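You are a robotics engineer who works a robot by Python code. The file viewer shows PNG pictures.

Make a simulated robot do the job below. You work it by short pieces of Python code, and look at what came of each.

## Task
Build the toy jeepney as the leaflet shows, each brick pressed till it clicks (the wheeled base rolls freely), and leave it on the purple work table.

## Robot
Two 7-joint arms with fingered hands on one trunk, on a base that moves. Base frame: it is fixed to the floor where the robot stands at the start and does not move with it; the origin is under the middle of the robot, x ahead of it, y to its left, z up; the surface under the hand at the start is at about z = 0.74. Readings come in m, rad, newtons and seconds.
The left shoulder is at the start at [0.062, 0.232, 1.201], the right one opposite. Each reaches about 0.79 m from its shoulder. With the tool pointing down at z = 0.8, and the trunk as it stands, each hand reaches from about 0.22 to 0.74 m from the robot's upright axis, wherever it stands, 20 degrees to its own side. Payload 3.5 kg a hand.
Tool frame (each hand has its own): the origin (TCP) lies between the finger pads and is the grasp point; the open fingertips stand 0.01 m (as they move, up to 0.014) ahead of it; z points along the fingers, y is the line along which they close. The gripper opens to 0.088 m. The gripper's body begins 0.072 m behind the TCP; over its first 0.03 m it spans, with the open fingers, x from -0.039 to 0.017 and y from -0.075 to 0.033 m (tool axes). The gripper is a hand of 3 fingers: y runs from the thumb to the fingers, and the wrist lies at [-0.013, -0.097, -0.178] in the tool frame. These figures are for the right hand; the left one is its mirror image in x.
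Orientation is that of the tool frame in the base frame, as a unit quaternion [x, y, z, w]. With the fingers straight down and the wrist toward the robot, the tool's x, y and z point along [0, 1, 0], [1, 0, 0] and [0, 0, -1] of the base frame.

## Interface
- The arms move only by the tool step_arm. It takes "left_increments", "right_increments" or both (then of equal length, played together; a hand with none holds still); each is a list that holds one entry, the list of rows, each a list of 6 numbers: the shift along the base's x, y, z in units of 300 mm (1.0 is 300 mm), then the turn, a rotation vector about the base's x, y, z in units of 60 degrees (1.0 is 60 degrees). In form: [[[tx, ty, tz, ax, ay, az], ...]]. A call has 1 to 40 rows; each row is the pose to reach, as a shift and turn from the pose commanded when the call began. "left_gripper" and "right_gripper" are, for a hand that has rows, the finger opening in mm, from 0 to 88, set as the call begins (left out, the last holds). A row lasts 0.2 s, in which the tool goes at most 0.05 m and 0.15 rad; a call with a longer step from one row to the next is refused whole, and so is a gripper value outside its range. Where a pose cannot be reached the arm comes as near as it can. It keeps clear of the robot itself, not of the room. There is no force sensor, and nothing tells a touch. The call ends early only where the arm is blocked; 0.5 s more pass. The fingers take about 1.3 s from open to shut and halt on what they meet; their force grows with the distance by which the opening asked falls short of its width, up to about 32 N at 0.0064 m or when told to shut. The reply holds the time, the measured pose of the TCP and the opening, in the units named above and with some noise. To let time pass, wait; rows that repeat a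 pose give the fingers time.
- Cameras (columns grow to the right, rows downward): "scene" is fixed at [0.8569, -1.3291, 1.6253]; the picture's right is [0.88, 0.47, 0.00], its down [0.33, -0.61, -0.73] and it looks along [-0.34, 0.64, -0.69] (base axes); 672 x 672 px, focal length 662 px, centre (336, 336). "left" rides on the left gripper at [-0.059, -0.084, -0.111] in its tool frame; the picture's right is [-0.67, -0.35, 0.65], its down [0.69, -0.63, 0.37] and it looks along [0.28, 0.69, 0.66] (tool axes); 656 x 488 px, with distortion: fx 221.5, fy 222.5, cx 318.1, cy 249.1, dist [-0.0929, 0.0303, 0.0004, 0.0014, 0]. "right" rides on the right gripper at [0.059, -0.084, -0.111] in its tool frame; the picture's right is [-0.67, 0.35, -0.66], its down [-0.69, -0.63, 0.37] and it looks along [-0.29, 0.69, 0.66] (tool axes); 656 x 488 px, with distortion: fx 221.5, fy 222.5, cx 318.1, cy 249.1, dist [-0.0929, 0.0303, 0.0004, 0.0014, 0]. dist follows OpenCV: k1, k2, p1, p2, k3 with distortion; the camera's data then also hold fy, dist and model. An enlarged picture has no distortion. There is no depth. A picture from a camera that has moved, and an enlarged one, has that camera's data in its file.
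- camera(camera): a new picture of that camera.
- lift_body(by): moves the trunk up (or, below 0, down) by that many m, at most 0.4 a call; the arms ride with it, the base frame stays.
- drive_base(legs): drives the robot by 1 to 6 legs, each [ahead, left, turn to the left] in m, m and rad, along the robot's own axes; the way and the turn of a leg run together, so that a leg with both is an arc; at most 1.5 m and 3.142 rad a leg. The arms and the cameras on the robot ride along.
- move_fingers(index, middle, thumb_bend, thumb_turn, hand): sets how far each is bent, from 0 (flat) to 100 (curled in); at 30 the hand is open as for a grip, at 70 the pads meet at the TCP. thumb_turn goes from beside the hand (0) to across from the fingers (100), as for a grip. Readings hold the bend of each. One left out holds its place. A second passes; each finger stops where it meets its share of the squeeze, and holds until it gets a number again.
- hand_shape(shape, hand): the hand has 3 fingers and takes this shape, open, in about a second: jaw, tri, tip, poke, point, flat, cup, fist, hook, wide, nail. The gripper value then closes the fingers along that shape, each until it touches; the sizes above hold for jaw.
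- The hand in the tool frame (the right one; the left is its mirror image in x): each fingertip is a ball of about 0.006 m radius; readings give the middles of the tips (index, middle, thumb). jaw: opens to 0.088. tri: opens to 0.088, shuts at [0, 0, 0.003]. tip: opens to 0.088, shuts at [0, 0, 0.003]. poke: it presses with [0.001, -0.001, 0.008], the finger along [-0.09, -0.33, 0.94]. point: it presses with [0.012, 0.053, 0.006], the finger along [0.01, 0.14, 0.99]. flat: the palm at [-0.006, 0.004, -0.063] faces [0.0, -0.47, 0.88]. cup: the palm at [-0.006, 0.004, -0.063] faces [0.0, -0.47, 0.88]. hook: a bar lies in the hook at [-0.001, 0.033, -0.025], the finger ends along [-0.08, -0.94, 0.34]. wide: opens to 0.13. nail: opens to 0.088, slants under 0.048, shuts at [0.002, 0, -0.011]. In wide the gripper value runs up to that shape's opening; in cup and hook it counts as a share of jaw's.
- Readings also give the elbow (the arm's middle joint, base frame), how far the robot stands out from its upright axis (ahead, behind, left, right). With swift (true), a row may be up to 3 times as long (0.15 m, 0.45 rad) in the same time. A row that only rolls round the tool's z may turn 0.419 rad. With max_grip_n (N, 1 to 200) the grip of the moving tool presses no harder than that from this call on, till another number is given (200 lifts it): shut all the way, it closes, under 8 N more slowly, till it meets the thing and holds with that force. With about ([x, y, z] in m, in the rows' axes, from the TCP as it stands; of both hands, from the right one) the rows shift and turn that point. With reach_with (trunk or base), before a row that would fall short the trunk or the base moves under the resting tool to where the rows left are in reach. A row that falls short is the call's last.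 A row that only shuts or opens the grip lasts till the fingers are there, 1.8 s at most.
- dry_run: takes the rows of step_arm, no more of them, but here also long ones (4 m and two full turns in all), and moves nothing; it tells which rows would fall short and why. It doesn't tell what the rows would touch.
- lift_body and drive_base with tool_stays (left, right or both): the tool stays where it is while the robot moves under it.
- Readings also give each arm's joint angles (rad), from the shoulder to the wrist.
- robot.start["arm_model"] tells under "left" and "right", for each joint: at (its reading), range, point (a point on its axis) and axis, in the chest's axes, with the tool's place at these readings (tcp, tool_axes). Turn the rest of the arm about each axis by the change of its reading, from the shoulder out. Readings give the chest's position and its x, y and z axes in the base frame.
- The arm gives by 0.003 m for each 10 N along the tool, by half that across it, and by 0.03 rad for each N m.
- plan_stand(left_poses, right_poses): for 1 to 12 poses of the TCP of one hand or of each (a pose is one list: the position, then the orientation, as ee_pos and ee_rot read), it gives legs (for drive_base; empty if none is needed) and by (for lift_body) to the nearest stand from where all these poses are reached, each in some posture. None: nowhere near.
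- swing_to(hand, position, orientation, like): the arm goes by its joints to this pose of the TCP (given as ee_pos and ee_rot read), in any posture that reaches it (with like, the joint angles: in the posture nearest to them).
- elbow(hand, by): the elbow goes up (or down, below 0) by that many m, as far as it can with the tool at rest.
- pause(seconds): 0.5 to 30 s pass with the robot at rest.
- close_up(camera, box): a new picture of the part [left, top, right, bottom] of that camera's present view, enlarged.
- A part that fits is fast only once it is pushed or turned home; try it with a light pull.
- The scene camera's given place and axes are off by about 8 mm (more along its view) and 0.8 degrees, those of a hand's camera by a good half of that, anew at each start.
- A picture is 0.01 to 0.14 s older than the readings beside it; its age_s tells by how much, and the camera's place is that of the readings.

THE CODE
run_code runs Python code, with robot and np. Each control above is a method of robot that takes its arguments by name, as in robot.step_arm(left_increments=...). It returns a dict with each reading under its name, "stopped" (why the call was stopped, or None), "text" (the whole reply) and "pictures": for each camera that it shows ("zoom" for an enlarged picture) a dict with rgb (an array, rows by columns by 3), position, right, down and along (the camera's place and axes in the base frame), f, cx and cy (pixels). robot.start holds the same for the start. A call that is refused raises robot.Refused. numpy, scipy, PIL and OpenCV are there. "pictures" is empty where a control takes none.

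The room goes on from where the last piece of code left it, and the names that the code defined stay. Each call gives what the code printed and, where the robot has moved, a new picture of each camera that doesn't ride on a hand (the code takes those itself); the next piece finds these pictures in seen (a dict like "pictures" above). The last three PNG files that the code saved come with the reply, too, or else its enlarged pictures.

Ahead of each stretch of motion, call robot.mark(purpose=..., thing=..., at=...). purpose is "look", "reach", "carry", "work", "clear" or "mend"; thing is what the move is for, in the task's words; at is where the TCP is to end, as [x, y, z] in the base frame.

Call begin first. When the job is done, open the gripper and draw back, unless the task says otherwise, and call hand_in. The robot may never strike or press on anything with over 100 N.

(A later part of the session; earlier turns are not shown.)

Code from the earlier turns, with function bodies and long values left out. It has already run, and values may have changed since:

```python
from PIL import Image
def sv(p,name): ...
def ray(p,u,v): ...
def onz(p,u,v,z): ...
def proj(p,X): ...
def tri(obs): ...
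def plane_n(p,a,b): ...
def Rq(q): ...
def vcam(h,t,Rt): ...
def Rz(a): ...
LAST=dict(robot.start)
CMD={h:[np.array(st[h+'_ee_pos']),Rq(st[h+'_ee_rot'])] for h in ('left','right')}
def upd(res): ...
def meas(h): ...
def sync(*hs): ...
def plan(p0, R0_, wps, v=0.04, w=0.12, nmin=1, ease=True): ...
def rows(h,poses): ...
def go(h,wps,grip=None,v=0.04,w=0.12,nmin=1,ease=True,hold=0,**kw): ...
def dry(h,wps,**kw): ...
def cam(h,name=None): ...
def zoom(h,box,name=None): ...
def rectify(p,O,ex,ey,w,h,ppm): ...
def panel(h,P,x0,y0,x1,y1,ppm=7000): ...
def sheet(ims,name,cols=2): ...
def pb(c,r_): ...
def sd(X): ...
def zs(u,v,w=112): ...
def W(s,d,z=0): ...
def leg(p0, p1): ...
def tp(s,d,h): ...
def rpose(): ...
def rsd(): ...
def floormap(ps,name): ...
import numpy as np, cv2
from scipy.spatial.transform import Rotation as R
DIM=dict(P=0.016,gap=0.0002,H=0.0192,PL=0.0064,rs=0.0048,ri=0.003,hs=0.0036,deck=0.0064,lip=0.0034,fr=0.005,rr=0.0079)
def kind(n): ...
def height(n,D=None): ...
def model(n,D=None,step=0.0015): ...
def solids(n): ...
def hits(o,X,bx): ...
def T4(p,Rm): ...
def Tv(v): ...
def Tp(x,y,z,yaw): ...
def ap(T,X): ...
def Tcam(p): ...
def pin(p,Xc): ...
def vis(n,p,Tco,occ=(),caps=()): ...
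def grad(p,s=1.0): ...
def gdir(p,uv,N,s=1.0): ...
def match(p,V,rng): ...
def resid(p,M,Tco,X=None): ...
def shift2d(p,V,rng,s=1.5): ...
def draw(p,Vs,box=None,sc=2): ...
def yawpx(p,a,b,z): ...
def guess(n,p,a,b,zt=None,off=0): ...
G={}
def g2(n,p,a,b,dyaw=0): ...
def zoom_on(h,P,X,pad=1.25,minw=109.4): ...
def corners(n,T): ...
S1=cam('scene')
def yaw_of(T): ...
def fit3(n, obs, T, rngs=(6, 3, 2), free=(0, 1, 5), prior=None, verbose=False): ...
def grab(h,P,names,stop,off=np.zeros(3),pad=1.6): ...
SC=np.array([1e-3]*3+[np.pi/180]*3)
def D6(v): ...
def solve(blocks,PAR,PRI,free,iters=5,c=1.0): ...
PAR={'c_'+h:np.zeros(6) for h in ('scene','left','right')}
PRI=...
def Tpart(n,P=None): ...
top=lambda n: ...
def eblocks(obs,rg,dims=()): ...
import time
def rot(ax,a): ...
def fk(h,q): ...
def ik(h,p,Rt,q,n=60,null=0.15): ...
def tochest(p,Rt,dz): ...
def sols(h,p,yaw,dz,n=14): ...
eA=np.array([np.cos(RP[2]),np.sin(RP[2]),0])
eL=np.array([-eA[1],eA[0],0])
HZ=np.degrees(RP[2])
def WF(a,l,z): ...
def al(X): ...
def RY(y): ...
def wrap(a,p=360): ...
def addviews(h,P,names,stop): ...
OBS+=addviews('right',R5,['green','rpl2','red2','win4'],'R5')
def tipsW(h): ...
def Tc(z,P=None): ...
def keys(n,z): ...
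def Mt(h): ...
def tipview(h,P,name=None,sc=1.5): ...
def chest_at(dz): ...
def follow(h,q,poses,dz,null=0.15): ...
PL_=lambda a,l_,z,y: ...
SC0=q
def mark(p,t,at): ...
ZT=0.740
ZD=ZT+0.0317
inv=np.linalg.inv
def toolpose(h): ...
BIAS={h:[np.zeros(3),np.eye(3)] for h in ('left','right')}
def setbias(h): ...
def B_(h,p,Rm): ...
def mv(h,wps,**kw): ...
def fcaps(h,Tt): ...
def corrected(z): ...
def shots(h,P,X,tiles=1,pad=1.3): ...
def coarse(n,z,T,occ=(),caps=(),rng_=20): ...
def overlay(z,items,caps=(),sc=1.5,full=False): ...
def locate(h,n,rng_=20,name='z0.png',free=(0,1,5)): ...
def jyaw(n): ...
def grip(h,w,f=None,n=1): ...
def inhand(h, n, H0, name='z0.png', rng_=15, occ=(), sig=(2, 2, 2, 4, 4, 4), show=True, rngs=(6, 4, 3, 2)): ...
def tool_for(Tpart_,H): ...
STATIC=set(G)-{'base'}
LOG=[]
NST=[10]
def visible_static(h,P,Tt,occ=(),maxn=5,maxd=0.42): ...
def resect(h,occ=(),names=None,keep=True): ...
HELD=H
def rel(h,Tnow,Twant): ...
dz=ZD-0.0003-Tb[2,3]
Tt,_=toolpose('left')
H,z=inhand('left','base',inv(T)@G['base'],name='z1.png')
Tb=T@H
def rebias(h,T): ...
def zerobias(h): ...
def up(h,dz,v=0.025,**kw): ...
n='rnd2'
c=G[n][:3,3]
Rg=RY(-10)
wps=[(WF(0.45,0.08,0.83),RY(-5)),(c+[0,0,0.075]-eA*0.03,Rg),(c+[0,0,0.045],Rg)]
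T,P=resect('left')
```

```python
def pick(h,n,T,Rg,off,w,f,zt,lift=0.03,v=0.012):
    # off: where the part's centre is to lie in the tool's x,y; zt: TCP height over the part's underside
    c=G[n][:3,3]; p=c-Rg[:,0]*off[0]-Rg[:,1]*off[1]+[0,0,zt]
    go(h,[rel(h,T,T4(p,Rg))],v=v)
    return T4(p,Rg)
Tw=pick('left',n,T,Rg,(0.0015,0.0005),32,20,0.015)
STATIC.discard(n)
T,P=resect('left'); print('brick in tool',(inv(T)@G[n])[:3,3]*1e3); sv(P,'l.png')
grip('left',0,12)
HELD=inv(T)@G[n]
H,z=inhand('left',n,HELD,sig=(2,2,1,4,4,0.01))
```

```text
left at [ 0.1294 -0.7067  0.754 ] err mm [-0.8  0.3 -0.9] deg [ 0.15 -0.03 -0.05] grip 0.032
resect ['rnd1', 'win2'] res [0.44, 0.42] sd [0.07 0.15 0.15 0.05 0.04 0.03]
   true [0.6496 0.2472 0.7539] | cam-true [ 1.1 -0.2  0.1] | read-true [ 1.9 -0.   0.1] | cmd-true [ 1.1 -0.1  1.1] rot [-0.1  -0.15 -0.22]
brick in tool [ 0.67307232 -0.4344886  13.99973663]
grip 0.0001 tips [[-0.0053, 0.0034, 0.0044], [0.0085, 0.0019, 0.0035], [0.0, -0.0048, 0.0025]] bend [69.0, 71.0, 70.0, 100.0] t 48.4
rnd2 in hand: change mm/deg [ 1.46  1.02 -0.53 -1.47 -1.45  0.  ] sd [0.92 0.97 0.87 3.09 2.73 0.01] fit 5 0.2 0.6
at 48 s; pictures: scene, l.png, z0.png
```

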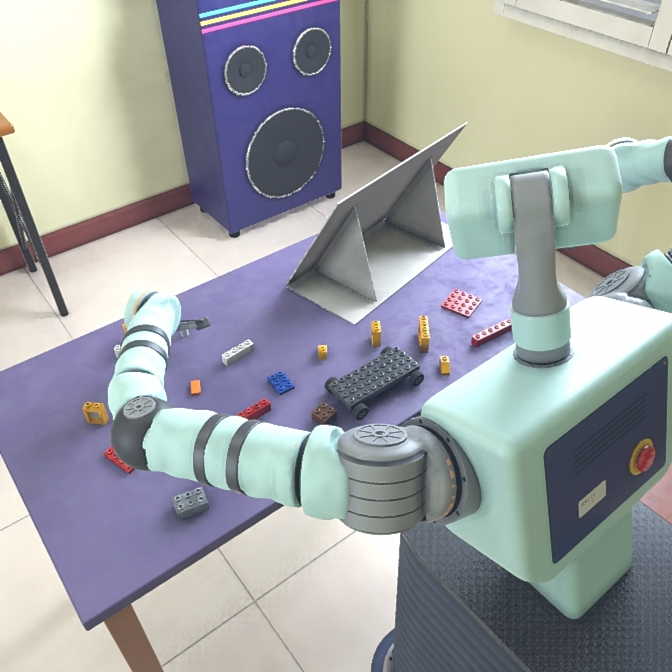

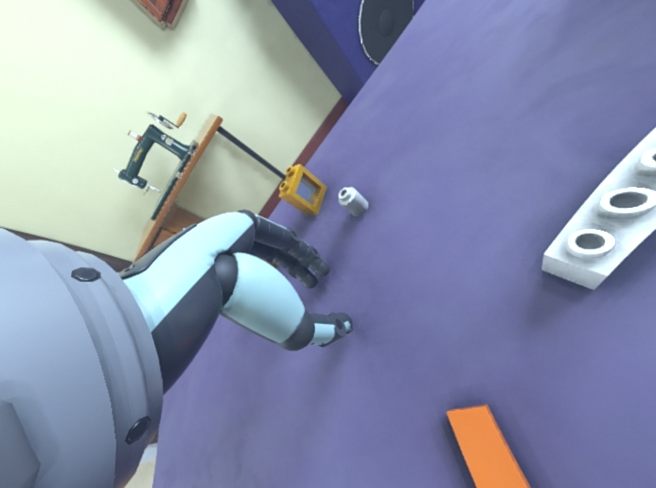

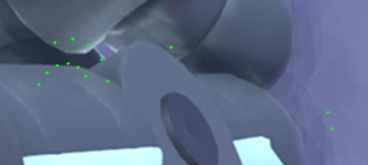

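```python
zoom('scene',[70,290,182,402],'z0.png'); P=cam('left','l.png'); cam('right','r.png')
print(proj(SC0,G['rnd2'][:3,3]),proj(SC0,G['win1'][:3,3]),al(G['rnd2'][:3,3]))
print(LAST['text'])
```

```text
[[164.81665131 360.18538626]] [[135.63677133 337.49972401]] [0.6493241  0.24789065 0.73985736]
clock: 48.4
left_ee_pos: [0.1293, -0.7067, 0.7541]
left_ee_rot: [-0.474, 0.88, 0.001, 0.0]
left_grip_width: 0.0001
left_shape: jaw
left_bend: [69.0, 71.0, 70.0, 100.0]
left_fingertips: [[-0.0053, 0.0034, 0.0044], [0.0085, 0.0019, 0.0035], [0.0, -0.0048, 0.0025]]
left_joint angles: [1.503, 0.988, -1.199, 1.222, 1.456, -0.983, 0.775]
left_elbow: [0.3922, -0.9851, 0.9792]
right_ee_pos: [0.6983, -0.2289, 0.9158]
right_ee_rot: [-0.55, 0.835, -0.001, 0.0]
right_grip_width: 0.0874
right_shape: jaw
right_bend: [30.0, 30.0, 30.0, 97.0]
right_fingertips: [[0.0049, 0.0485, 0.0019], [-0.0089, 0.05, 0.0035], [0.0001, -0.0506, 0.0009]]
right_joint angles: [1.075, 2.574, -1.012, 2.361, 2.126, -0.539, 0.401]
right_elbow: [1.0409, -0.3479, 1.2095]
left joints allow a turn about the tool's z of: [0.873, -1.571]
trunk travel left (down, up): [-0.104, 0.35]
robot x, y, heading: [0.9019, -0.7722, 2.74]
stands out: [0.77, 0.244, 0.463, 0.517]
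chest position: [0.8345, -0.7426, 1.0139]
chest axes: [[-0.8708, 0.3737, -0.3195], [-0.3945, -0.9189, 0.0004], [-0.2935, 0.1264, 0.9476]]
at 48 s; pictures: z0.png, l.png, r.png
```

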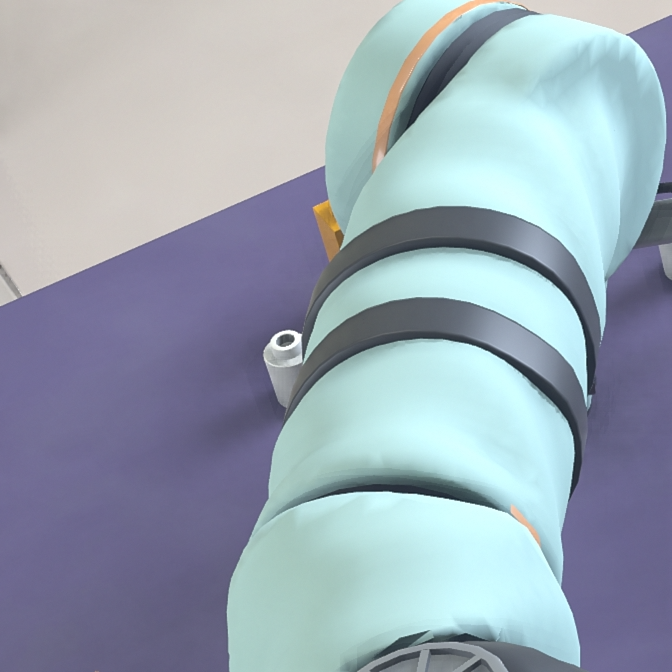

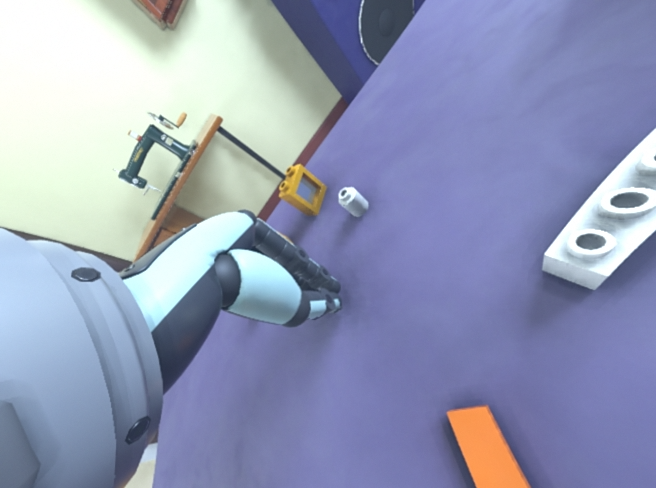

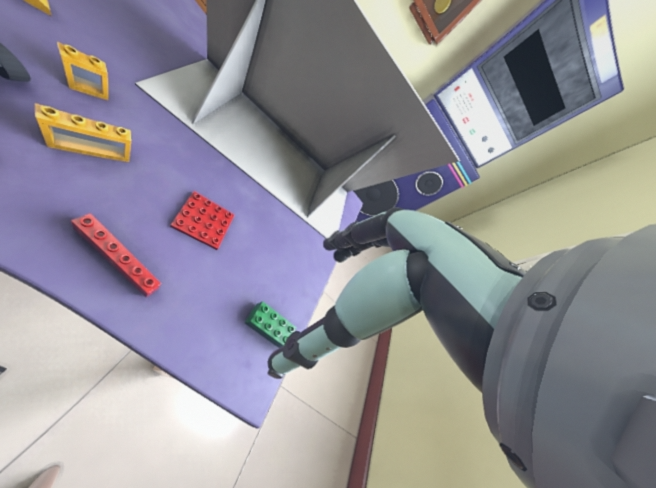

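```python
zz=[z for n_,z in OBS if n_=='rnd2'][-1]; print(zz['stop'],pin(zz,ap(inv(Tc(zz)),G['rnd2'][:3,3][None])))
sv(zz,'z1.png')
zs_=zoom('scene',[70,290,182,402]); zs_['cam']='scene'
X=onz(corrected(zs_),285,340,ZT+0.0234); print(al(X))
Tn=Tp(X[0],X[1],ZT,0); Tn,q=fit3('rnd2',[(zs_,Tc(zs_))],Tn,rngs=(5,3,2),free=(0,1)); print(al(Tn[:3,3]),q)
Image.fromarray(overlay(zs_,[('rnd2',Tn),('win1',G['win1'])],sc=2)).save('z0.png')
S_=cam('scene')
for n_ in sorted(STATIC):
    z=shots('scene',dict(S_,cam='scene'),corners(n_,G[n_])); M=match(z,vis(n_,z,inv(Tc(z))@G[n_]),3)
    r_=resid(z,M,inv(Tc(z))@G[n_]); print(n_,len(r_),M['n'],round(float((abs(r_)<1).sum()/M['n']),2),end=' | ')
```

```text
L14 [[359.92664045 251.0083282 ]]
[0.7145491  0.30882577 0.7634    ]
[0.71450266 0.30864036 0.74      ] (72, 0.2348552118642186, 0.9444444444444444)
blue 49 320 0.06 | bplate 363 363 0.98 | brown 260 290 0.83 | gray 351 354 0.91 | green 0 468 0.0 | red1 264 450 0.54 | red2 407 444 0.85 | rnd1 47 101 0.37 | rpl1 179 584 0.28 | rpl2 550 560 0.95 | shield 281 285 0.95 | slope1 94 100 0.87 | slope2 151 151 0.97 | tile 80 80 0.78 | white 279 294 0.9 | win1 54 218 0.16 | win2 26 226 0.04 | win3 231 232 0.97 | win4 178 180 0.91 |
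at 48 s; pictures: z1.png, z0.png
```

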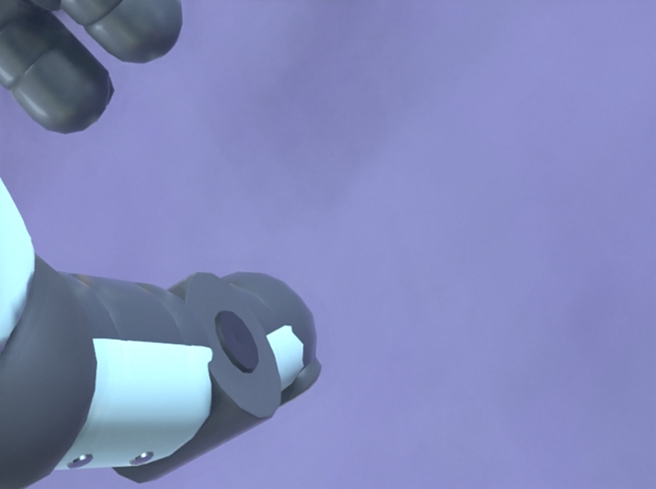

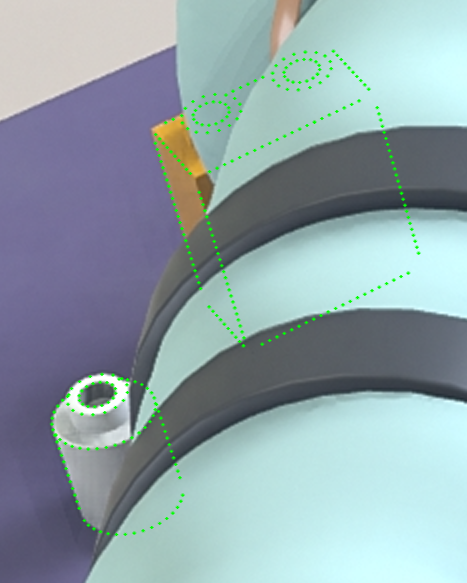

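```python
OBS=[(n_,z) for n_,z in OBS if not (n_=='rnd2' and z['stop']=='L14')]
G['rnd2']=Tn; n='rnd2'; c=Tn[:3,3]; Rg=RY(5)
T,P=resect('left',keep=False); rebias('left',T)
wps=[(T[:3,3]+[0,0,0.045],T[:3,:3]),(c+[0,0,0.06]-eA*0.015,Rg),(c+[0,0,0.042],Rg)]
print(dry('left',wps+[(c+[0,0,0.015],Rg)]))
mark('mend','round white brick',c+[0,0,0.015])
mv('left',wps,grip=32,v=0.025)
def locate(h,n,T=None,P=None,rng_=20,name='z0.png',occ=()):
    if T is None: T,P=toolpose(h)
    z=shots(h,P,corners(n,G[n]),pad=1.5); z['stop']=P.get('stop',''); caps=fcaps(h,T)
    Tn=coarse(n,z,G[n],occ,caps,rng_)
    Tn,q=fit3(n,[(z,Tc(z),list(occ),caps)],Tn,rngs=(6,4,3,2),free=(0,1,5) if kind(n)[2]!='rnd' else (0,1))
    d=Tn[:3,3]-G[n][:3,3]; print(n,'at',al(Tn[:3,3]).round(4),'yaw',round(wrap(np.degrees(yaw_of(Tn))-HZ),2),'moved mm',(np.array([d@eA,d@eL])*1e3).round(1),round(wrap(np.degrees(yaw_of(Tn)-yaw_of(G[n]))),2),'fit',np.round(q,2))
    Image.fromarray(overlay(z,[(n,Tn)],caps,sc=1,full=True)).save(name); return Tn,q
T,P=resect('left'); sv(P,'l.png')
Tn,q=locate('left',n,T,P)
```

```text
resect ['rnd1', 'win2'] res [0.52, 0.42] sd [0.08 0.15 0.15 0.05 0.04 0.03]
   true [0.6497 0.2471 0.7539] | cam-true [ 1.2 -0.2  0.2] | read-true [1.9 0.1 0.2] | cmd-true [ 1.  -0.   1.1] rot [-0.11 -0.19 -0.18]
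every row is in reach
left at [ 0.0464 -0.7385  0.7843] err mm [ 0.1 -0.5  1.2] deg [-0.16  0.11 -0.11] grip 0.031
   true [0.7153 0.3088 0.7838] miss mm [0.8 0.2 1.8] [-0.15  0.35  0.12] elbow [0.33 0.35 0.99] q [ 1.6  0.8 -1.2  0.7  1.5 -1.   0.7]
resect ['rnd1', 'win1', 'win2'] res [0.39, 0.41, 0.37] sd [0.1  0.1  0.06 0.04 0.04 0.02]
   true [0.7135 0.308  0.7835] | cam-true [1.9 0.8 0.3] | read-true [1.8 1.1 0.8] | cmd-true [ 2.1  0.6 -0.4] rot [-0.01 -0.08 -0.07]
rnd2 at [0.7144 0.3087 0.74  ] yaw -156.76 moved mm [-0.1  0.1] 0.0 fit [63.    0.65  0.65]
at 51 s; pictures: scene, l.png, z0.png
```

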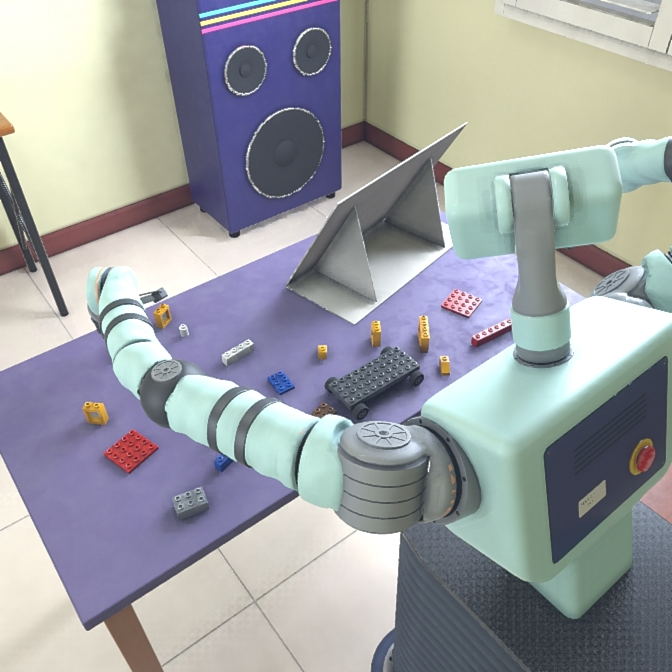

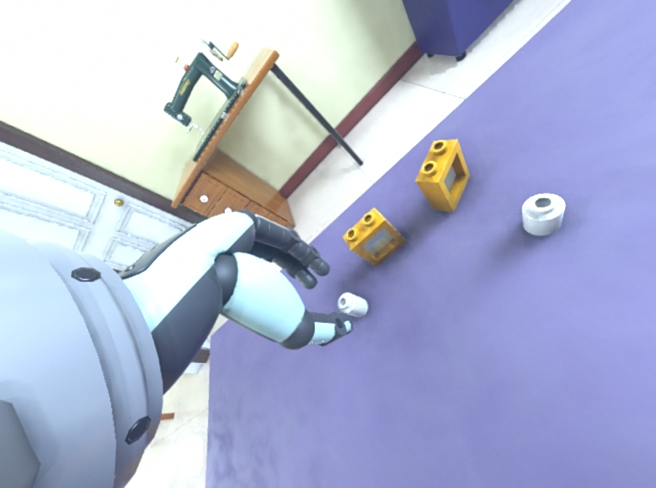

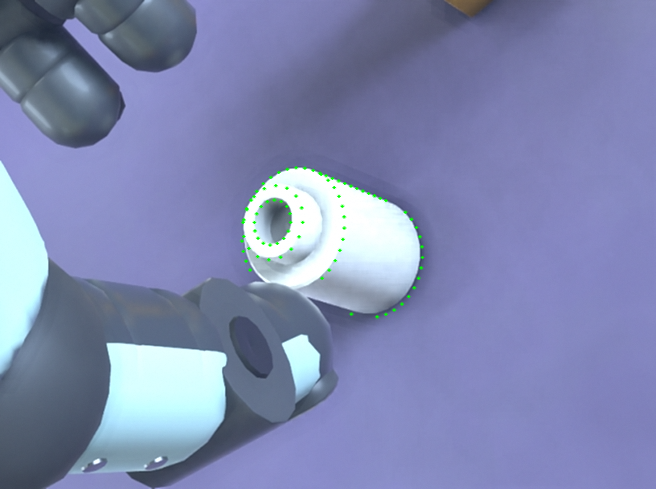

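```python
DIM['rr']=0.00775
G[n]=Tn
mark('reach','round white brick',Tn[:3,3]+[0,0,0.015])
Tw=pick('left',n,T,Rg,(0.0015,0.0005),32,20,0.0145)
T,P=resect('left'); print('brick in tool',(inv(T)@G[n])[:3,3]*1e3)
grip('left',0,12)
HELD=inv(T)@G[n]
H,z=inhand('left',n,HELD,sig=(2,2,1,4,4,0.01)); sv(z,'z1.png')
```

```text
left at [ 0.0464 -0.7387  0.7538] err mm [ 0.3 -1.7 -0.3] deg [-0.04  0.01 -0.06] grip 0.031
resect ['rnd1', 'win1', 'win2'] res [0.43, 0.35, 0.34] sd [0.09 0.09 0.06 0.03 0.04 0.03]
   true [0.7135 0.3088 0.7535] | cam-true [1.8 0.3 0.7] | read-true [1.7 0.4 0.3] | cmd-true [ 2.7 -1.   0.6] rot [-0.15 -0.02  0.16]
brick in tool [-0.23129893  0.99198145 13.45063563]
grip 0.0093 tips [[-0.0049, 0.0114, 0.0036], [0.0101, 0.0099, 0.0035], [0.0004, -0.0108, 0.0025]] bend [64.0, 66.0, 66.0, 100.0] t 53.7
rnd2 in hand: change mm/deg [ 0.25  1.95 -0.09  0.93  0.71  0.  ] sd [0.08 0.14 0.18 0.16 0.11 0.01] fit 47 0.31 0.96
at 54 s; pictures: scene, z0.png, z1.png
```

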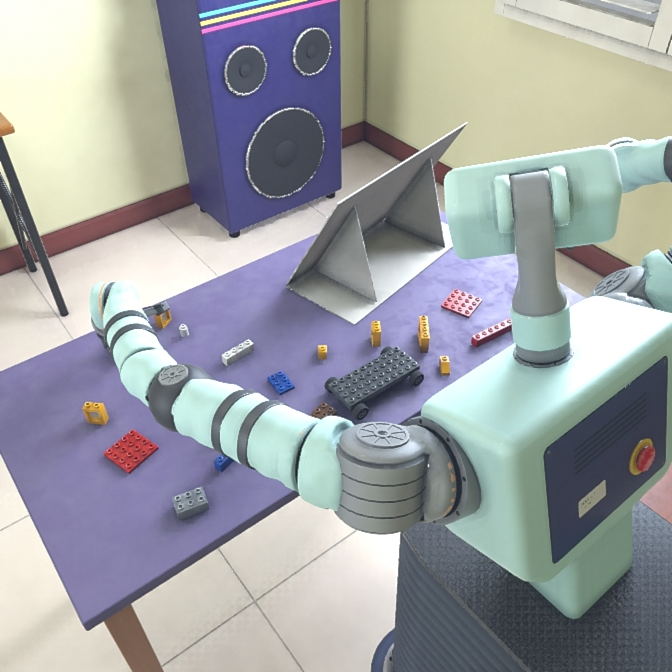

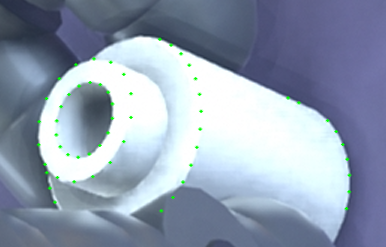

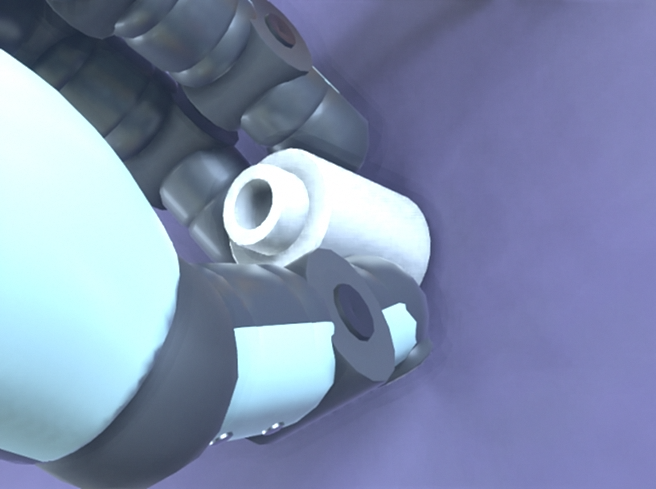

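```python
HELD=H
Hb,Hp=0.0192,0.0064
def TJ(i,j,z,yaw=0): return Tp((i-4.5)*.016,(j-1.5)*.016,z,np.radians(yaw))
ASM=[('base',np.eye(4))]
def asm_world(J=None): J=G['base'] if J is None else J; return [(m,J@T) for m,T in ASM]
def jeepfit(h,occ=(),name='z1.png',rng_=25,use_res=False,sigz=(1.2,.15),show=True,skip=()):
    if use_res: Tt,P=resect(h,list(occ)+asm_world(),keep=False)
    else: Tt,P=toolpose(h)
    caps=fcaps(h,Tt)+[(ap(Tt,np.array([0,-0.04,-0.06])),ap(Tt,np.array([0,-0.09,-0.17])),0.028)]; J0=G['base']; Tcw=Tc(P); Ti=inv(Tcw); cp=[(ap(Ti,a),ap(Ti,b),r_) for a,b,r_ in caps]
    q=corrected(P); ztop=max(T[2,3]+height(m) for m,T in ASM)+0.004; Zs=[]
    for x0,x1 in ((-.08,-.02),(-.03,.03),(.02,.08)):
        C=ap(J0,np.array([[x,y,z] for x in (x0,x1) for y in (-.032,.032) for z in (0,ztop)]))
        Xc=ap(Ti,C); 
        if Xc[:,2].min()<0.02: continue
        uv=proj(q,C); c_=uv.mean(0)
        if not(0<c_[0]<656 and 0<c_[1]<488): continue
        z=zoom_on(h,q,C,1.1); z['stop']=P.get('stop',''); Zs.append(z)
    def Jx(v):
        v=np.asarray(v)*SC; return T4(J0[:3,3]+v[:3],R.from_rotvec(v[3:]).as_matrix()@J0[:3,:3])
    def visall(z,J):
        it=[(m,Ti@J@T) for m,T in ASM]; oc=[(m,Ti@T) for m,T in occ]; out=[]
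        for (m,T),(_,Tl) in zip(it,ASM):
            if m in skip: continue
            V=vis(m,z,T,[x for x in it if x[0]!=m]+oc,cp); V['X']=ap(Tl,V['X']) if len(V['X']) else V['X']; out.append(V)
        return {k:np.concatenate([V[k] for V in out]) for k in out[0]}
    Q={'x':np.zeros(6)}; PR={'x':(np.zeros(6),np.array([20,20,sigz[0],sigz[1],sigz[1],5]))}
    if rng_:
        Vs=[visall(z,J0) for z in Zs]; k=int(np.argmax([len(V['X']) for V in Vs])); z,V=Zs[k],Vs[k]
        d,_=shift2d(z,V,rng_,1.5); X=ap(J0,V['X'].mean(0)); uv=pin(z,ap(Ti,X[None]))[0]; qz=corrected(z)
        Q['x'][:3]=(onz(qz,*(uv+d),X[2])-onz(qz,*uv,X[2]))*1e3
    for rg in (7,5,3,2):
        Ms=[(z,match(z,visall(z,Jx(Q['x'])),rg)) for z in Zs]; Ms=[(z,M) for z,M in Ms if M is not None and len(M['X'])>10]
        sg=solve([(['x'],(lambda Q_,z=z,M=M:resid(z,M,Ti@Jx(Q_['x']))*M['w']/0.5),True) for z,M in Ms],Q,PR,['x'],6,c=max(1.5,rg/2))
    J=Jx(Q['x']); r_=np.concatenate([resid(z,M,Ti@J) for z,M in Ms])
    v=Q['x']; print('jeep',al(J[:3,3]).round(4),'yaw',round(wrap(np.degrees(yaw_of(J))-HZ),2),'d',np.round([v[:3]@eA,v[:3]@eL,v[2],v[3:]@eA,v[3:]@eL,v[5]],2),'sd',sg['x'].round(2),'fit',len(r_),np.median(abs(r_)).round(2),(abs(r_)<1).mean().round(2))
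    G['base']=Tp(J[0,3],J[1,3],ZD,yaw_of(J))
    if show: sheet([draw(z,[visall(z,J)],box=[0,0,700,500],sc=1) for z in Zs],name,2)
    return J,Tt
def offs(n,Tpw,Ttar):
    # part against its target, in the target's axes (x along the part)
    D=inv(Ttar)@Tpw; rv=np.degrees(R.from_matrix(D[:3,:3]).as_rotvec())
    if kind(n)[2]=='rnd': zz=D[:3,2]; rv=np.degrees([-zz[1],zz[0],0])
    print('   >>',n,'off mm',(D[:3,3]*1e3).round(2),'deg',rv.round(2)); return D
def want_tool(n,Ttar,H,Tt):
    if kind(n)[2]=='rnd':
        zc=(Tt@H)[:3,2]; ax=np.cross(zc,Ttar[:3,2]); Rn=R.from_rotvec(ax).as_matrix()@Tt[:3,:3]; return T4(Ttar[:3,3]-Rn@H[:3,3],Rn)
    return Ttar@inv(H)
def lifted(T,dz): T=T.copy(); T[2,3]+=dz; return T
TAR=TJ(9,0,0); Ttar=G['base']@TAR; Rg=RY(0); pt=Ttar[:3,3]-Rg@HELD[:3,3]
rebias('left',T); BIAS['left']=[eA*0.002+[0,0,0.0005],np.eye(3)]
mark('carry','round white brick',pt)
wps=[(T[:3,3]+[0,0,0.03]-eA*0.005,T[:3,:3]),(WF(0.62,0.25,0.835),Rg),(pt+[0,0,0.05]+eA*0.03+eL*0.02,Rg),(pt+[0,0,0.014],Rg)]
print(dry('left',wps))
mv('left',wps,v=0.035)
Tt,_=toolpose('left')
H,z=inhand('left',n,HELD,sig=(1,1,.3,2,2,0.01))
J,Tt=jeepfit('left',[(n,Tt@H)]); offs(n,Tt@H,J@TAR); cam('left','l.png');
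```

```text
every row is in reach
left at [ 0.4634 -0.6397  0.799 ] err mm [ 0.1 -0.9 -0.6] deg [-0.13  0.19  0.08] grip 0.0073
   true [0.3709 0.0536 0.7993] miss mm [1.3 0.6 0.2] [-0.03  0.22  0.11] elbow [0.33 0.34 1.04] q [ 1.8  0.9 -1.5  2.3  1.5 -1.9  2.6]
rnd2 in hand: change mm/deg [-0.08  0.87 -0.    0.14  0.95  0.  ] sd [0.09 0.15 0.18 0.2  0.12 0.01] fit 40 0.34 0.95
jeep [ 0.3484 -0.0188  0.772 ] yaw 88.98 d [ 1.42 -0.39  0.27 -0.11 -0.01  0.08] sd [0.02 0.02 0.04 0.05 0.06 0.02] fit 2034 0.35 0.91
   >> rnd2 off mm [ 1.06 -0.9  14.14] deg [ 0.8  -1.82  0.  ]
at 58 s; pictures: scene, z0.png, z1.png, l.png
```

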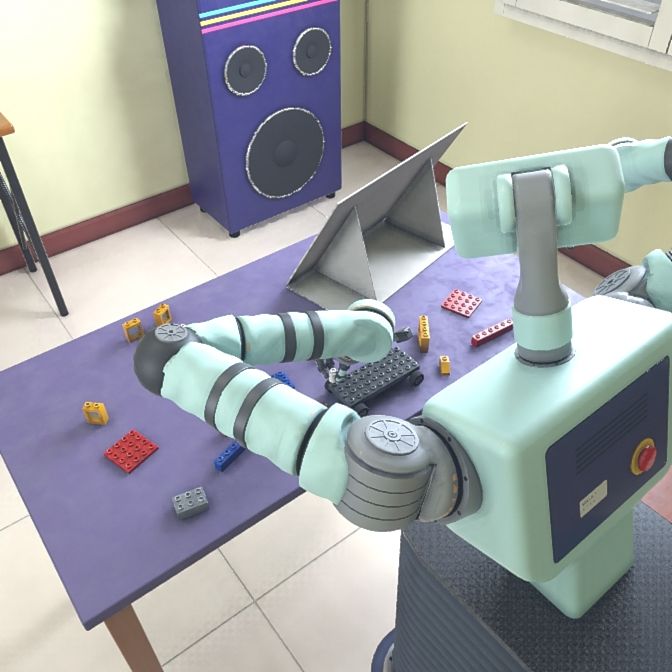

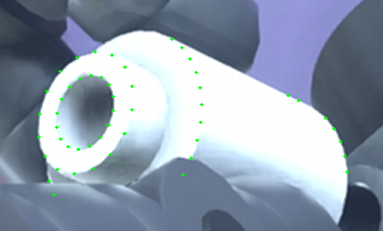

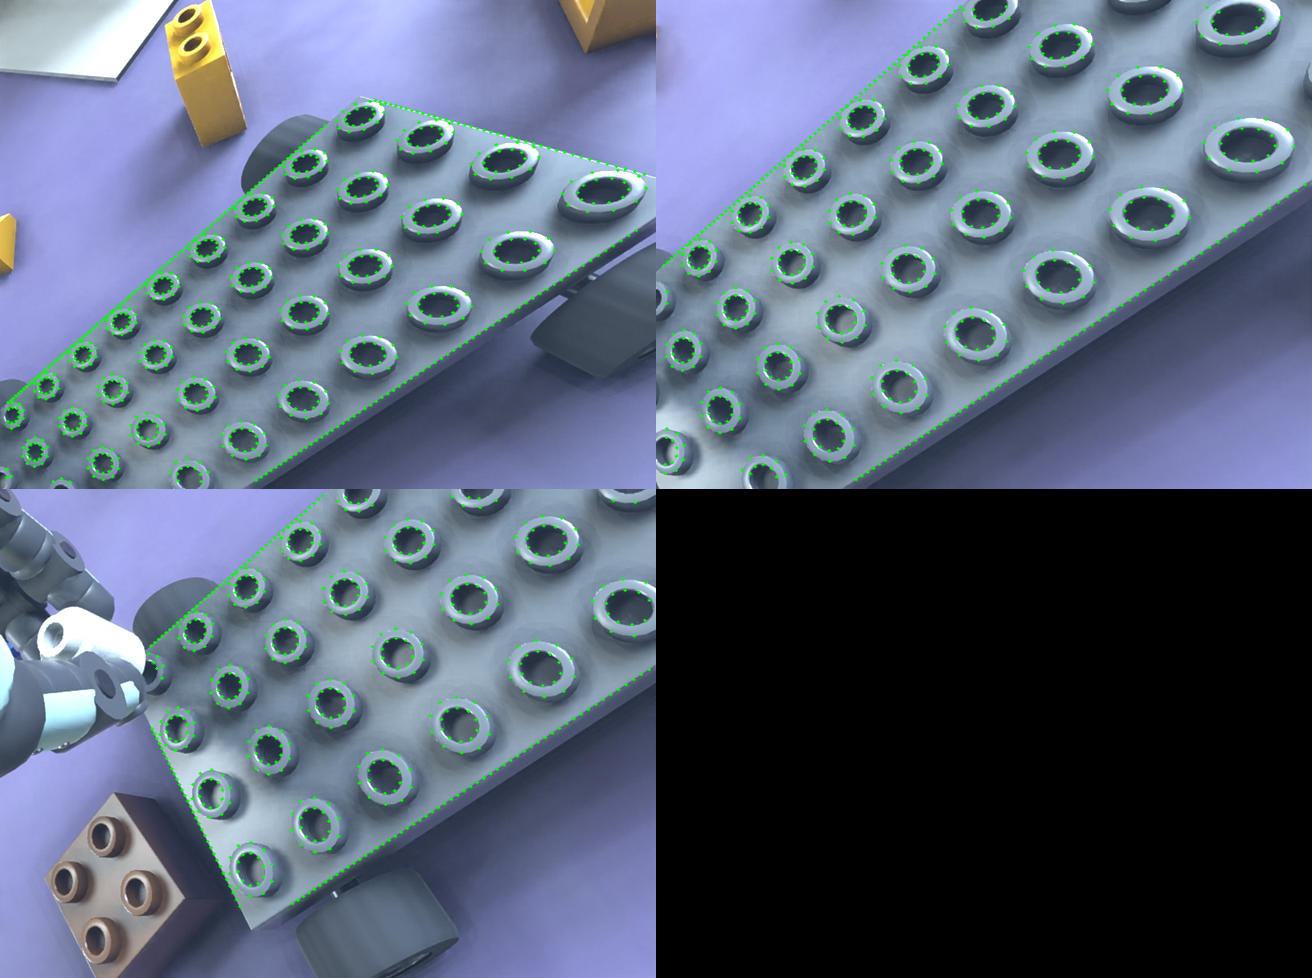

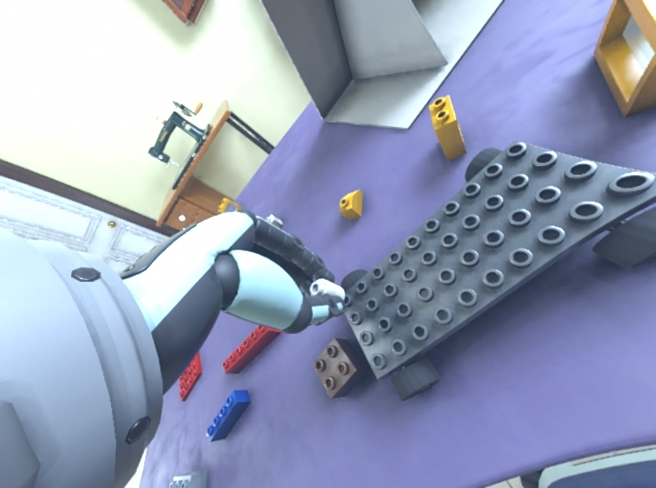

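```python
def armcaps(h):
    pc,Rc=chest_at(0); x,Rm,P,A=fk(h,np.array(LAST[h+'_joint angles'])); P=P@Rc.T+pc; Tt=T4(*meas(h)); sx=1 if h=='right' else -1
    C=[(P[1],P[3],0.058),(P[3],P[5],0.05),(P[5],ap(Tt,np.array([0,-0.045,-0.10])),0.042),(ap(Tt,np.array([0,-0.045,-0.10])),ap(Tt,np.array([0,0.01,-0.075])),0.026),(P[1],P[0],0.08),
       (ap(Tt,np.array([0.062*sx,-0.09,-0.12])),ap(Tt,np.array([0.0,-0.06,-0.12])),0.016)]
    return C+fcaps(h,Tt)
def bodycaps():
    pc,Rc=chest_at(0); f=lambda *v:pc+Rc@np.array(v)
    return [(f(0,.08,-.03),f(0,-.08,-.03),0.13),(f(0,0,.1),f(0,0,.25),0.05),(f(0.04,.05,.3),f(0.04,-.05,.3),0.07)]
def densify(caps):
    out=[]
    for a,b,r_ in caps:
        m=max(1,int(np.ceil(np.linalg.norm(b-a)/(5*r_)))); out+=[(a+(b-a)*i/m,a+(b-a)*(i+1)/m,r_) for i in range(m)]
    return out
def measure(h,n=None,H0=None,TAR=None,scene=True,other=False,sig=(1,1,.5,2,2,2),rng_=20,prng=10,jsig=(.3,.1),name='z0.png',rngs=(7,5,3,2)):
    # joint fit of the jeep, the hand's true pose and one part (given in the tool frame), from the hand's and the scene camera
    Tt0,P=toolpose(h); J0=G['base']; views=[]; ztop=max(T[2,3]+height(m) for m,T in ASM)+0.004
    if n and kind(n)[2]=='rnd': sig=tuple(sig[:5])+(0.01,)
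    def addcam(c,P,caps,tiles):
        q=corrected(P); Ti=inv(Tc(P))
        boxes=[('j',ap(J0,np.array([[x,y,z] for x in xs for y in (-.032,.032) for z in (0,ztop)]))) for xs in tiles]
        if n: boxes.append(('p',corners(n,Tt0@H0)))
        for role,C in boxes:
            if ap(Ti,C)[:,2].min()<0.02: continue
            c_=proj(q,C.mean(0))[0]
            if not(0<c_[0]<P['rgb'].shape[1] and 0<c_[1]<P['rgb'].shape[0]): continue
            z=zoom_on(c,q,C,1.1 if role=='j' else 1.4); views.append(dict(z=z,role=role,cam=c,T=Tc(z),caps=densify(caps)))
    hc=lambda h_,Tt:fcaps(h_,Tt)+[(ap(Tt,np.array([0,-0.04,-0.06])),ap(Tt,np.array([0,-0.09,-0.17])),0.028)]
    oh='left' if h=='right' else 'right'
    addcam(h,P,hc(h,Tt0)+armcaps(oh),((-.08,-.02),(-.03,.03),(.02,.08)))
    if scene: addcam('scene',dict(S1,cam='scene'),armcaps('left')+armcaps('right')+bodycaps(),((-.08,.08),))
    if other: To,Po=toolpose(oh); addcam(oh,Po,hc(oh,To)+armcaps(h),((-.08,0),(0,.08)))
    Q={k:np.zeros(6) for k in 'jhpo'}; Q['s']=np.zeros(6)
    PR={'j':(np.zeros(6),np.array([20,20,jsig[0],jsig[1],jsig[1],5])),'h':(np.zeros(6),np.array([1.2,1.2,1.2,.15,.15,.15])),'o':(np.zeros(6),np.array([1.2,1.2,1.2,.15,.15,.15])),'p':(np.zeros(6),np.array(sig,float)),'s':(np.zeros(6),np.array([.3,.3,.3,.005,.005,.005]))}
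    def dW(T,v): v=v*SC; return T4(T[:3,3]+v[:3],cv2.Rodrigues(v[3:])[0]@T[:3,:3])
    Jx=lambda Q:dW(J0,Q['j']); Mi=inv(Mt(h)); Tcam0=Tt0@Mt(h); Tx=lambda Q:dW(Tcam0,Q['h'])@Mi
    def Hx(Q):
        c0=np.array([0,0,height(n)/2]); v=Q['p']*SC; Rm=cv2.Rodrigues(v[3:])[0]@H0[:3,:3]; return T4(ap(H0,c0)+v[:3]-Rm@c0,Rm)
    ck=lambda v:'h' if v['cam']==h else ('s' if v['cam']=='scene' else 'o')
    Cx=lambda v,Q:dW(v['T'],Q[ck(v)])
    Ox=lambda v,Q:inv(Cx(v,Q))@(Jx(Q) if v['role']=='j' else Tx(Q)@Hx(Q))
    def visv(v):
        Ti=inv(Cx(v,Q)); cp=[(ap(Ti,a),ap(Ti,b),r_) for a,b,r_ in v['caps']]; it=[(m,Ti@Jx(Q)@T) for m,T in ASM]
        if v['role']=='p': return vis(n,v['z'],Ox(v,Q),it,cp)
        oc=[(n,Ti@Tx(Q)@Hx(Q))] if n else []; out=[]
        for (m,T),(_,Tl) in zip(it,ASM):
            V=vis(m,v['z'],T,[x for x in it if x[0]!=m]+oc,cp); V['X']=ap(Tl,V['X']); out.append(V)
        return {k:np.concatenate([V[k] for V in out]) for k in out[0]}
    def run(B,c): return solve(B,Q,PR,list(Q),6,c=c)
    def kk(v): return [ck(v)]+(['j'] if v['role']=='j' else (['p'] if v['cam']==h else ['p','h']))
    B=[]
    for c in {v['cam'] for v in views}:
        for role,rg in (('j',rng_),('p',prng)):
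            vs=[(v,visv(v)) for v in views if v['cam']==c and v['role']==role]
            if not vs or not rg or (role=='p' and c!=h): continue
            v,V=max(vs,key=lambda x:len(x[1]['X']))
            if len(V['X'])<(150 if role=='j' else 20): continue
            d,_=shift2d(v['z'],V,rg if c!='scene' else min(rg,15),1.5); X=V['X'].mean(0)[None]; t=pin(v['z'],ap(Ox(v,Q),X))[0]+d
            B.append((kk(v),(lambda Q_,v=v,X=X,t=t:(pin(v['z'],ap(Ox(v,Q_),X))[0]-t)/2),False))
    run(B,3)
    for rg in rngs:
        B=[]
        for v in views:
            V=visv(v); M=match(v['z'],V,rg if v['cam']!='scene' else max(2,rg*.7)); v['M']=None
            if M is None or len(M['X'])<(10 if v['cam']==h else 25): continue
            v['M']=M; B.append((kk(v),(lambda Q_,v=v,M=M:resid(v['z'],M,Ox(v,Q_))*M['w']/0.5),True))
        sg=run(B,max(1.5,rg/2))
    J,Tt=Jx(Q),Tx(Q); s=''
    for v in views:
        if v['M'] is not None: r_=resid(v['z'],v['M'],Ox(v,Q)); s+=f" {v['cam'][0]}{v['role']}:{len(r_)}/{v['M']['n']},{np.median(abs(r_)):.2f}"
    f=lambda v:np.round([v[:3]@eA,v[:3]@eL,v[2],v[3:]@eA,v[3:]@eL,v[5]],2)
    print('jeep',al(J[:3,3]).round(4),'yaw',round(wrap(np.degrees(yaw_of(J))-HZ),2),'moved',f(Q['j']),'|',s)
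    print('   tool',al(Tt[:3,3]).round(4),'cmd-true',f(np.r_[(CMD[h][0]-Tt[:3,3])*1e3,0,0,0])[:3],'cmd-read',f(np.r_[(CMD[h][0]-meas(h)[0])*1e3,0,0,0])[:3])
    G['base']=Tp(J[0,3],J[1,3],ZD,yaw_of(J)); H=None
    if n:
        H=Hx(Q); print('   in hand',(H[:3,3]*1e3).round(2),'change',Q['p'].round(2),'sd',sg['p'].round(2))
        if TAR is not None: offs(n,Tt@H,J@TAR)
    ims=[]
    for v in views:
        if v['role']=='p' or not n:
            V=visv(v); Vs=[V]
            if v['role']=='p': Vs.append(visv(dict(v,role='j')))
            U=V['uv']; box=np.r_[U.min(0)-60,U.max(0)+60] if len(U)>3 else [0,0,700,700]
            im=draw(v['z'],Vs,box=box,sc=2); ims.append(cv2.resize(im,None,fx=620/max(im.shape),fy=620/max(im.shape),interpolation=cv2.INTER_AREA))
    if ims: sheet(ims,name,min(2,len(ims)) if len(ims)!=3 else 3)
    global MV; MV=views
    return J,Tt,H
print(LAST['left_fingertips'])
HELD=H; t0=time.time()
J,Tt,H=measure('left',n,HELD,TAR); print(time.time()-t0)
```

```text
[[-0.0046, 0.0118, 0.0039], [0.0091, 0.0093, 0.0033], [-0.0015, -0.0089, 0.0031]]
jeep [ 0.3472 -0.0185  0.7716] yaw 88.97 moved [-1.21  0.33 -0.12 -0.03  0.03 -0.01] |  lj:796/816,0.35 lj:670/684,0.38 lj:534/552,0.37 lp:19/29,0.09 sj:746/766,0.24
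   tool [0.3697 0.0539 0.799 ] cmd-true [ 1.85 -0.9   0.53] cmd-read [ 0.46 -0.79  0.56]
   in hand [ 0.16  3.59 13.21] change [-0.06 -0.07 -0.14 -0.11  0.05  0.  ] sd [0.17 0.28 0.38 0.3  0.15 0.01]
   >> rnd2 off mm [ 1.02 -0.84 14.29] deg [ 0.68 -1.86  0.  ]
10.66252851486206
at 58 s; pictures: z0.png
```

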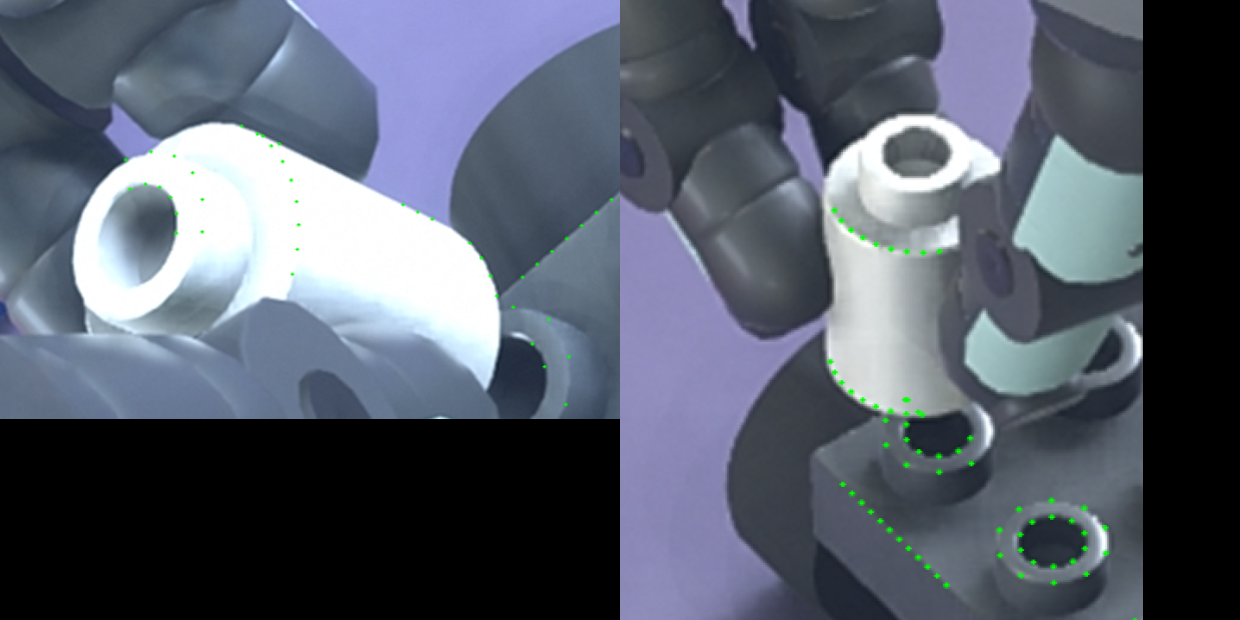

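```python
def fcaps(h,Tt):
    tp_=np.array(LAST[h+'_fingertips']); sx=1 if h=='right' else -1; C=[]
    th=tp_[2]; base=np.array([0.004*sx,-0.048,-0.065]); j=th+[0,-0.005,-0.010]; mid=j+(base-j)*0.45
    C+=[(th,j,0.0068),(j,mid,0.0075),(mid,base,0.012)]
    for f in tp_[:2]:
        k=np.array([f[0],f[1]*0.6+0.024,-0.032]); C+=[(f,k,0.006),(k,np.array([f[0],0.03,-0.07]),0.008)]
    return [(ap(Tt,a),ap(Tt,b),r_) for a,b,r_ in C]
def armcaps(h):
    pc,Rc=chest_at(0); x,Rm,P,A=fk(h,np.array(LAST[h+'_joint angles'])); P=P@Rc.T+pc; Tt=T4(*meas(h)); sx=1 if h=='right' else -1
    C=[(P[1],P[3],0.05),(P[3],P[5],0.042),(P[5],ap(Tt,np.array([0,-0.05,-0.11])),0.034),(ap(Tt,np.array([0,-0.045,-0.10])),ap(Tt,np.array([0,0.01,-0.075])),0.018),(P[1],P[0],0.07)]
    return C+fcaps(h,Tt)
J,Tt,H=measure('left',n,H,TAR)
Tw=want_tool(n,lifted(J@TAR,0.0058),H,Tt)
go('left',[rel('left',Tt,Tw)],v=0.005)
J,Tt,H=measure('left',n,H,TAR,name='z1.png')
```

```text
jeep [ 0.3466 -0.0185  0.7715] yaw 89.95 moved [-0.59 -0.04 -0.16  0.02 -0.19  0.98] |  lj:558/839,0.84 lj:345/680,0.88 lj:266/561,0.87 lp:29/41,0.18 sj:672/973,0.78 sp:71/73,0.22
   tool [0.3702 0.0539 0.7986] cmd-true [ 1.38 -0.96  1.01] cmd-read [ 0.46 -0.79  0.56]
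   in hand [ 0.13  3.56 13.24] change [-0.01 -0.02  0.03  0.05 -0.16  0.  ] sd [0.04 0.07 0.09 0.16 0.1  0.01]
   >> rnd2 off mm [ 0.63 -3.12 13.65] deg [ 1.11 -1.53  0.  ]
left at [ 0.4659 -0.6416  0.7919] err mm [-0.6 -1.7  0.3] deg [-0.15  0.14  0.15] grip 0.0066
jeep [ 0.3467 -0.0185  0.7715] yaw 89.63 moved [ 0.11  0.03 -0.17  0.03 -0.15 -0.32] |  lj:565/763,0.71 lj:372/675,0.81 lj:240/541,0.90 lp:32/42,0.15 sj:540/783,0.60 sp:50/51,0.31
   tool [0.3668 0.0533 0.7911] cmd-true [ 1.44 -0.56  0.5 ] cmd-read [ 0.18 -1.83 -0.27]
   in hand [ 0.32  3.54 13.34] change [ 0.16 -0.1   0.1  -0.44  0.16  0.  ] sd [0.04 0.06 0.09 0.15 0.09 0.01]
   >> rnd2 off mm [-0.1   0.6   6.21] deg [-0.33 -0.19  0.  ]
at 59 s; pictures: scene, z0.png, z1.png
```

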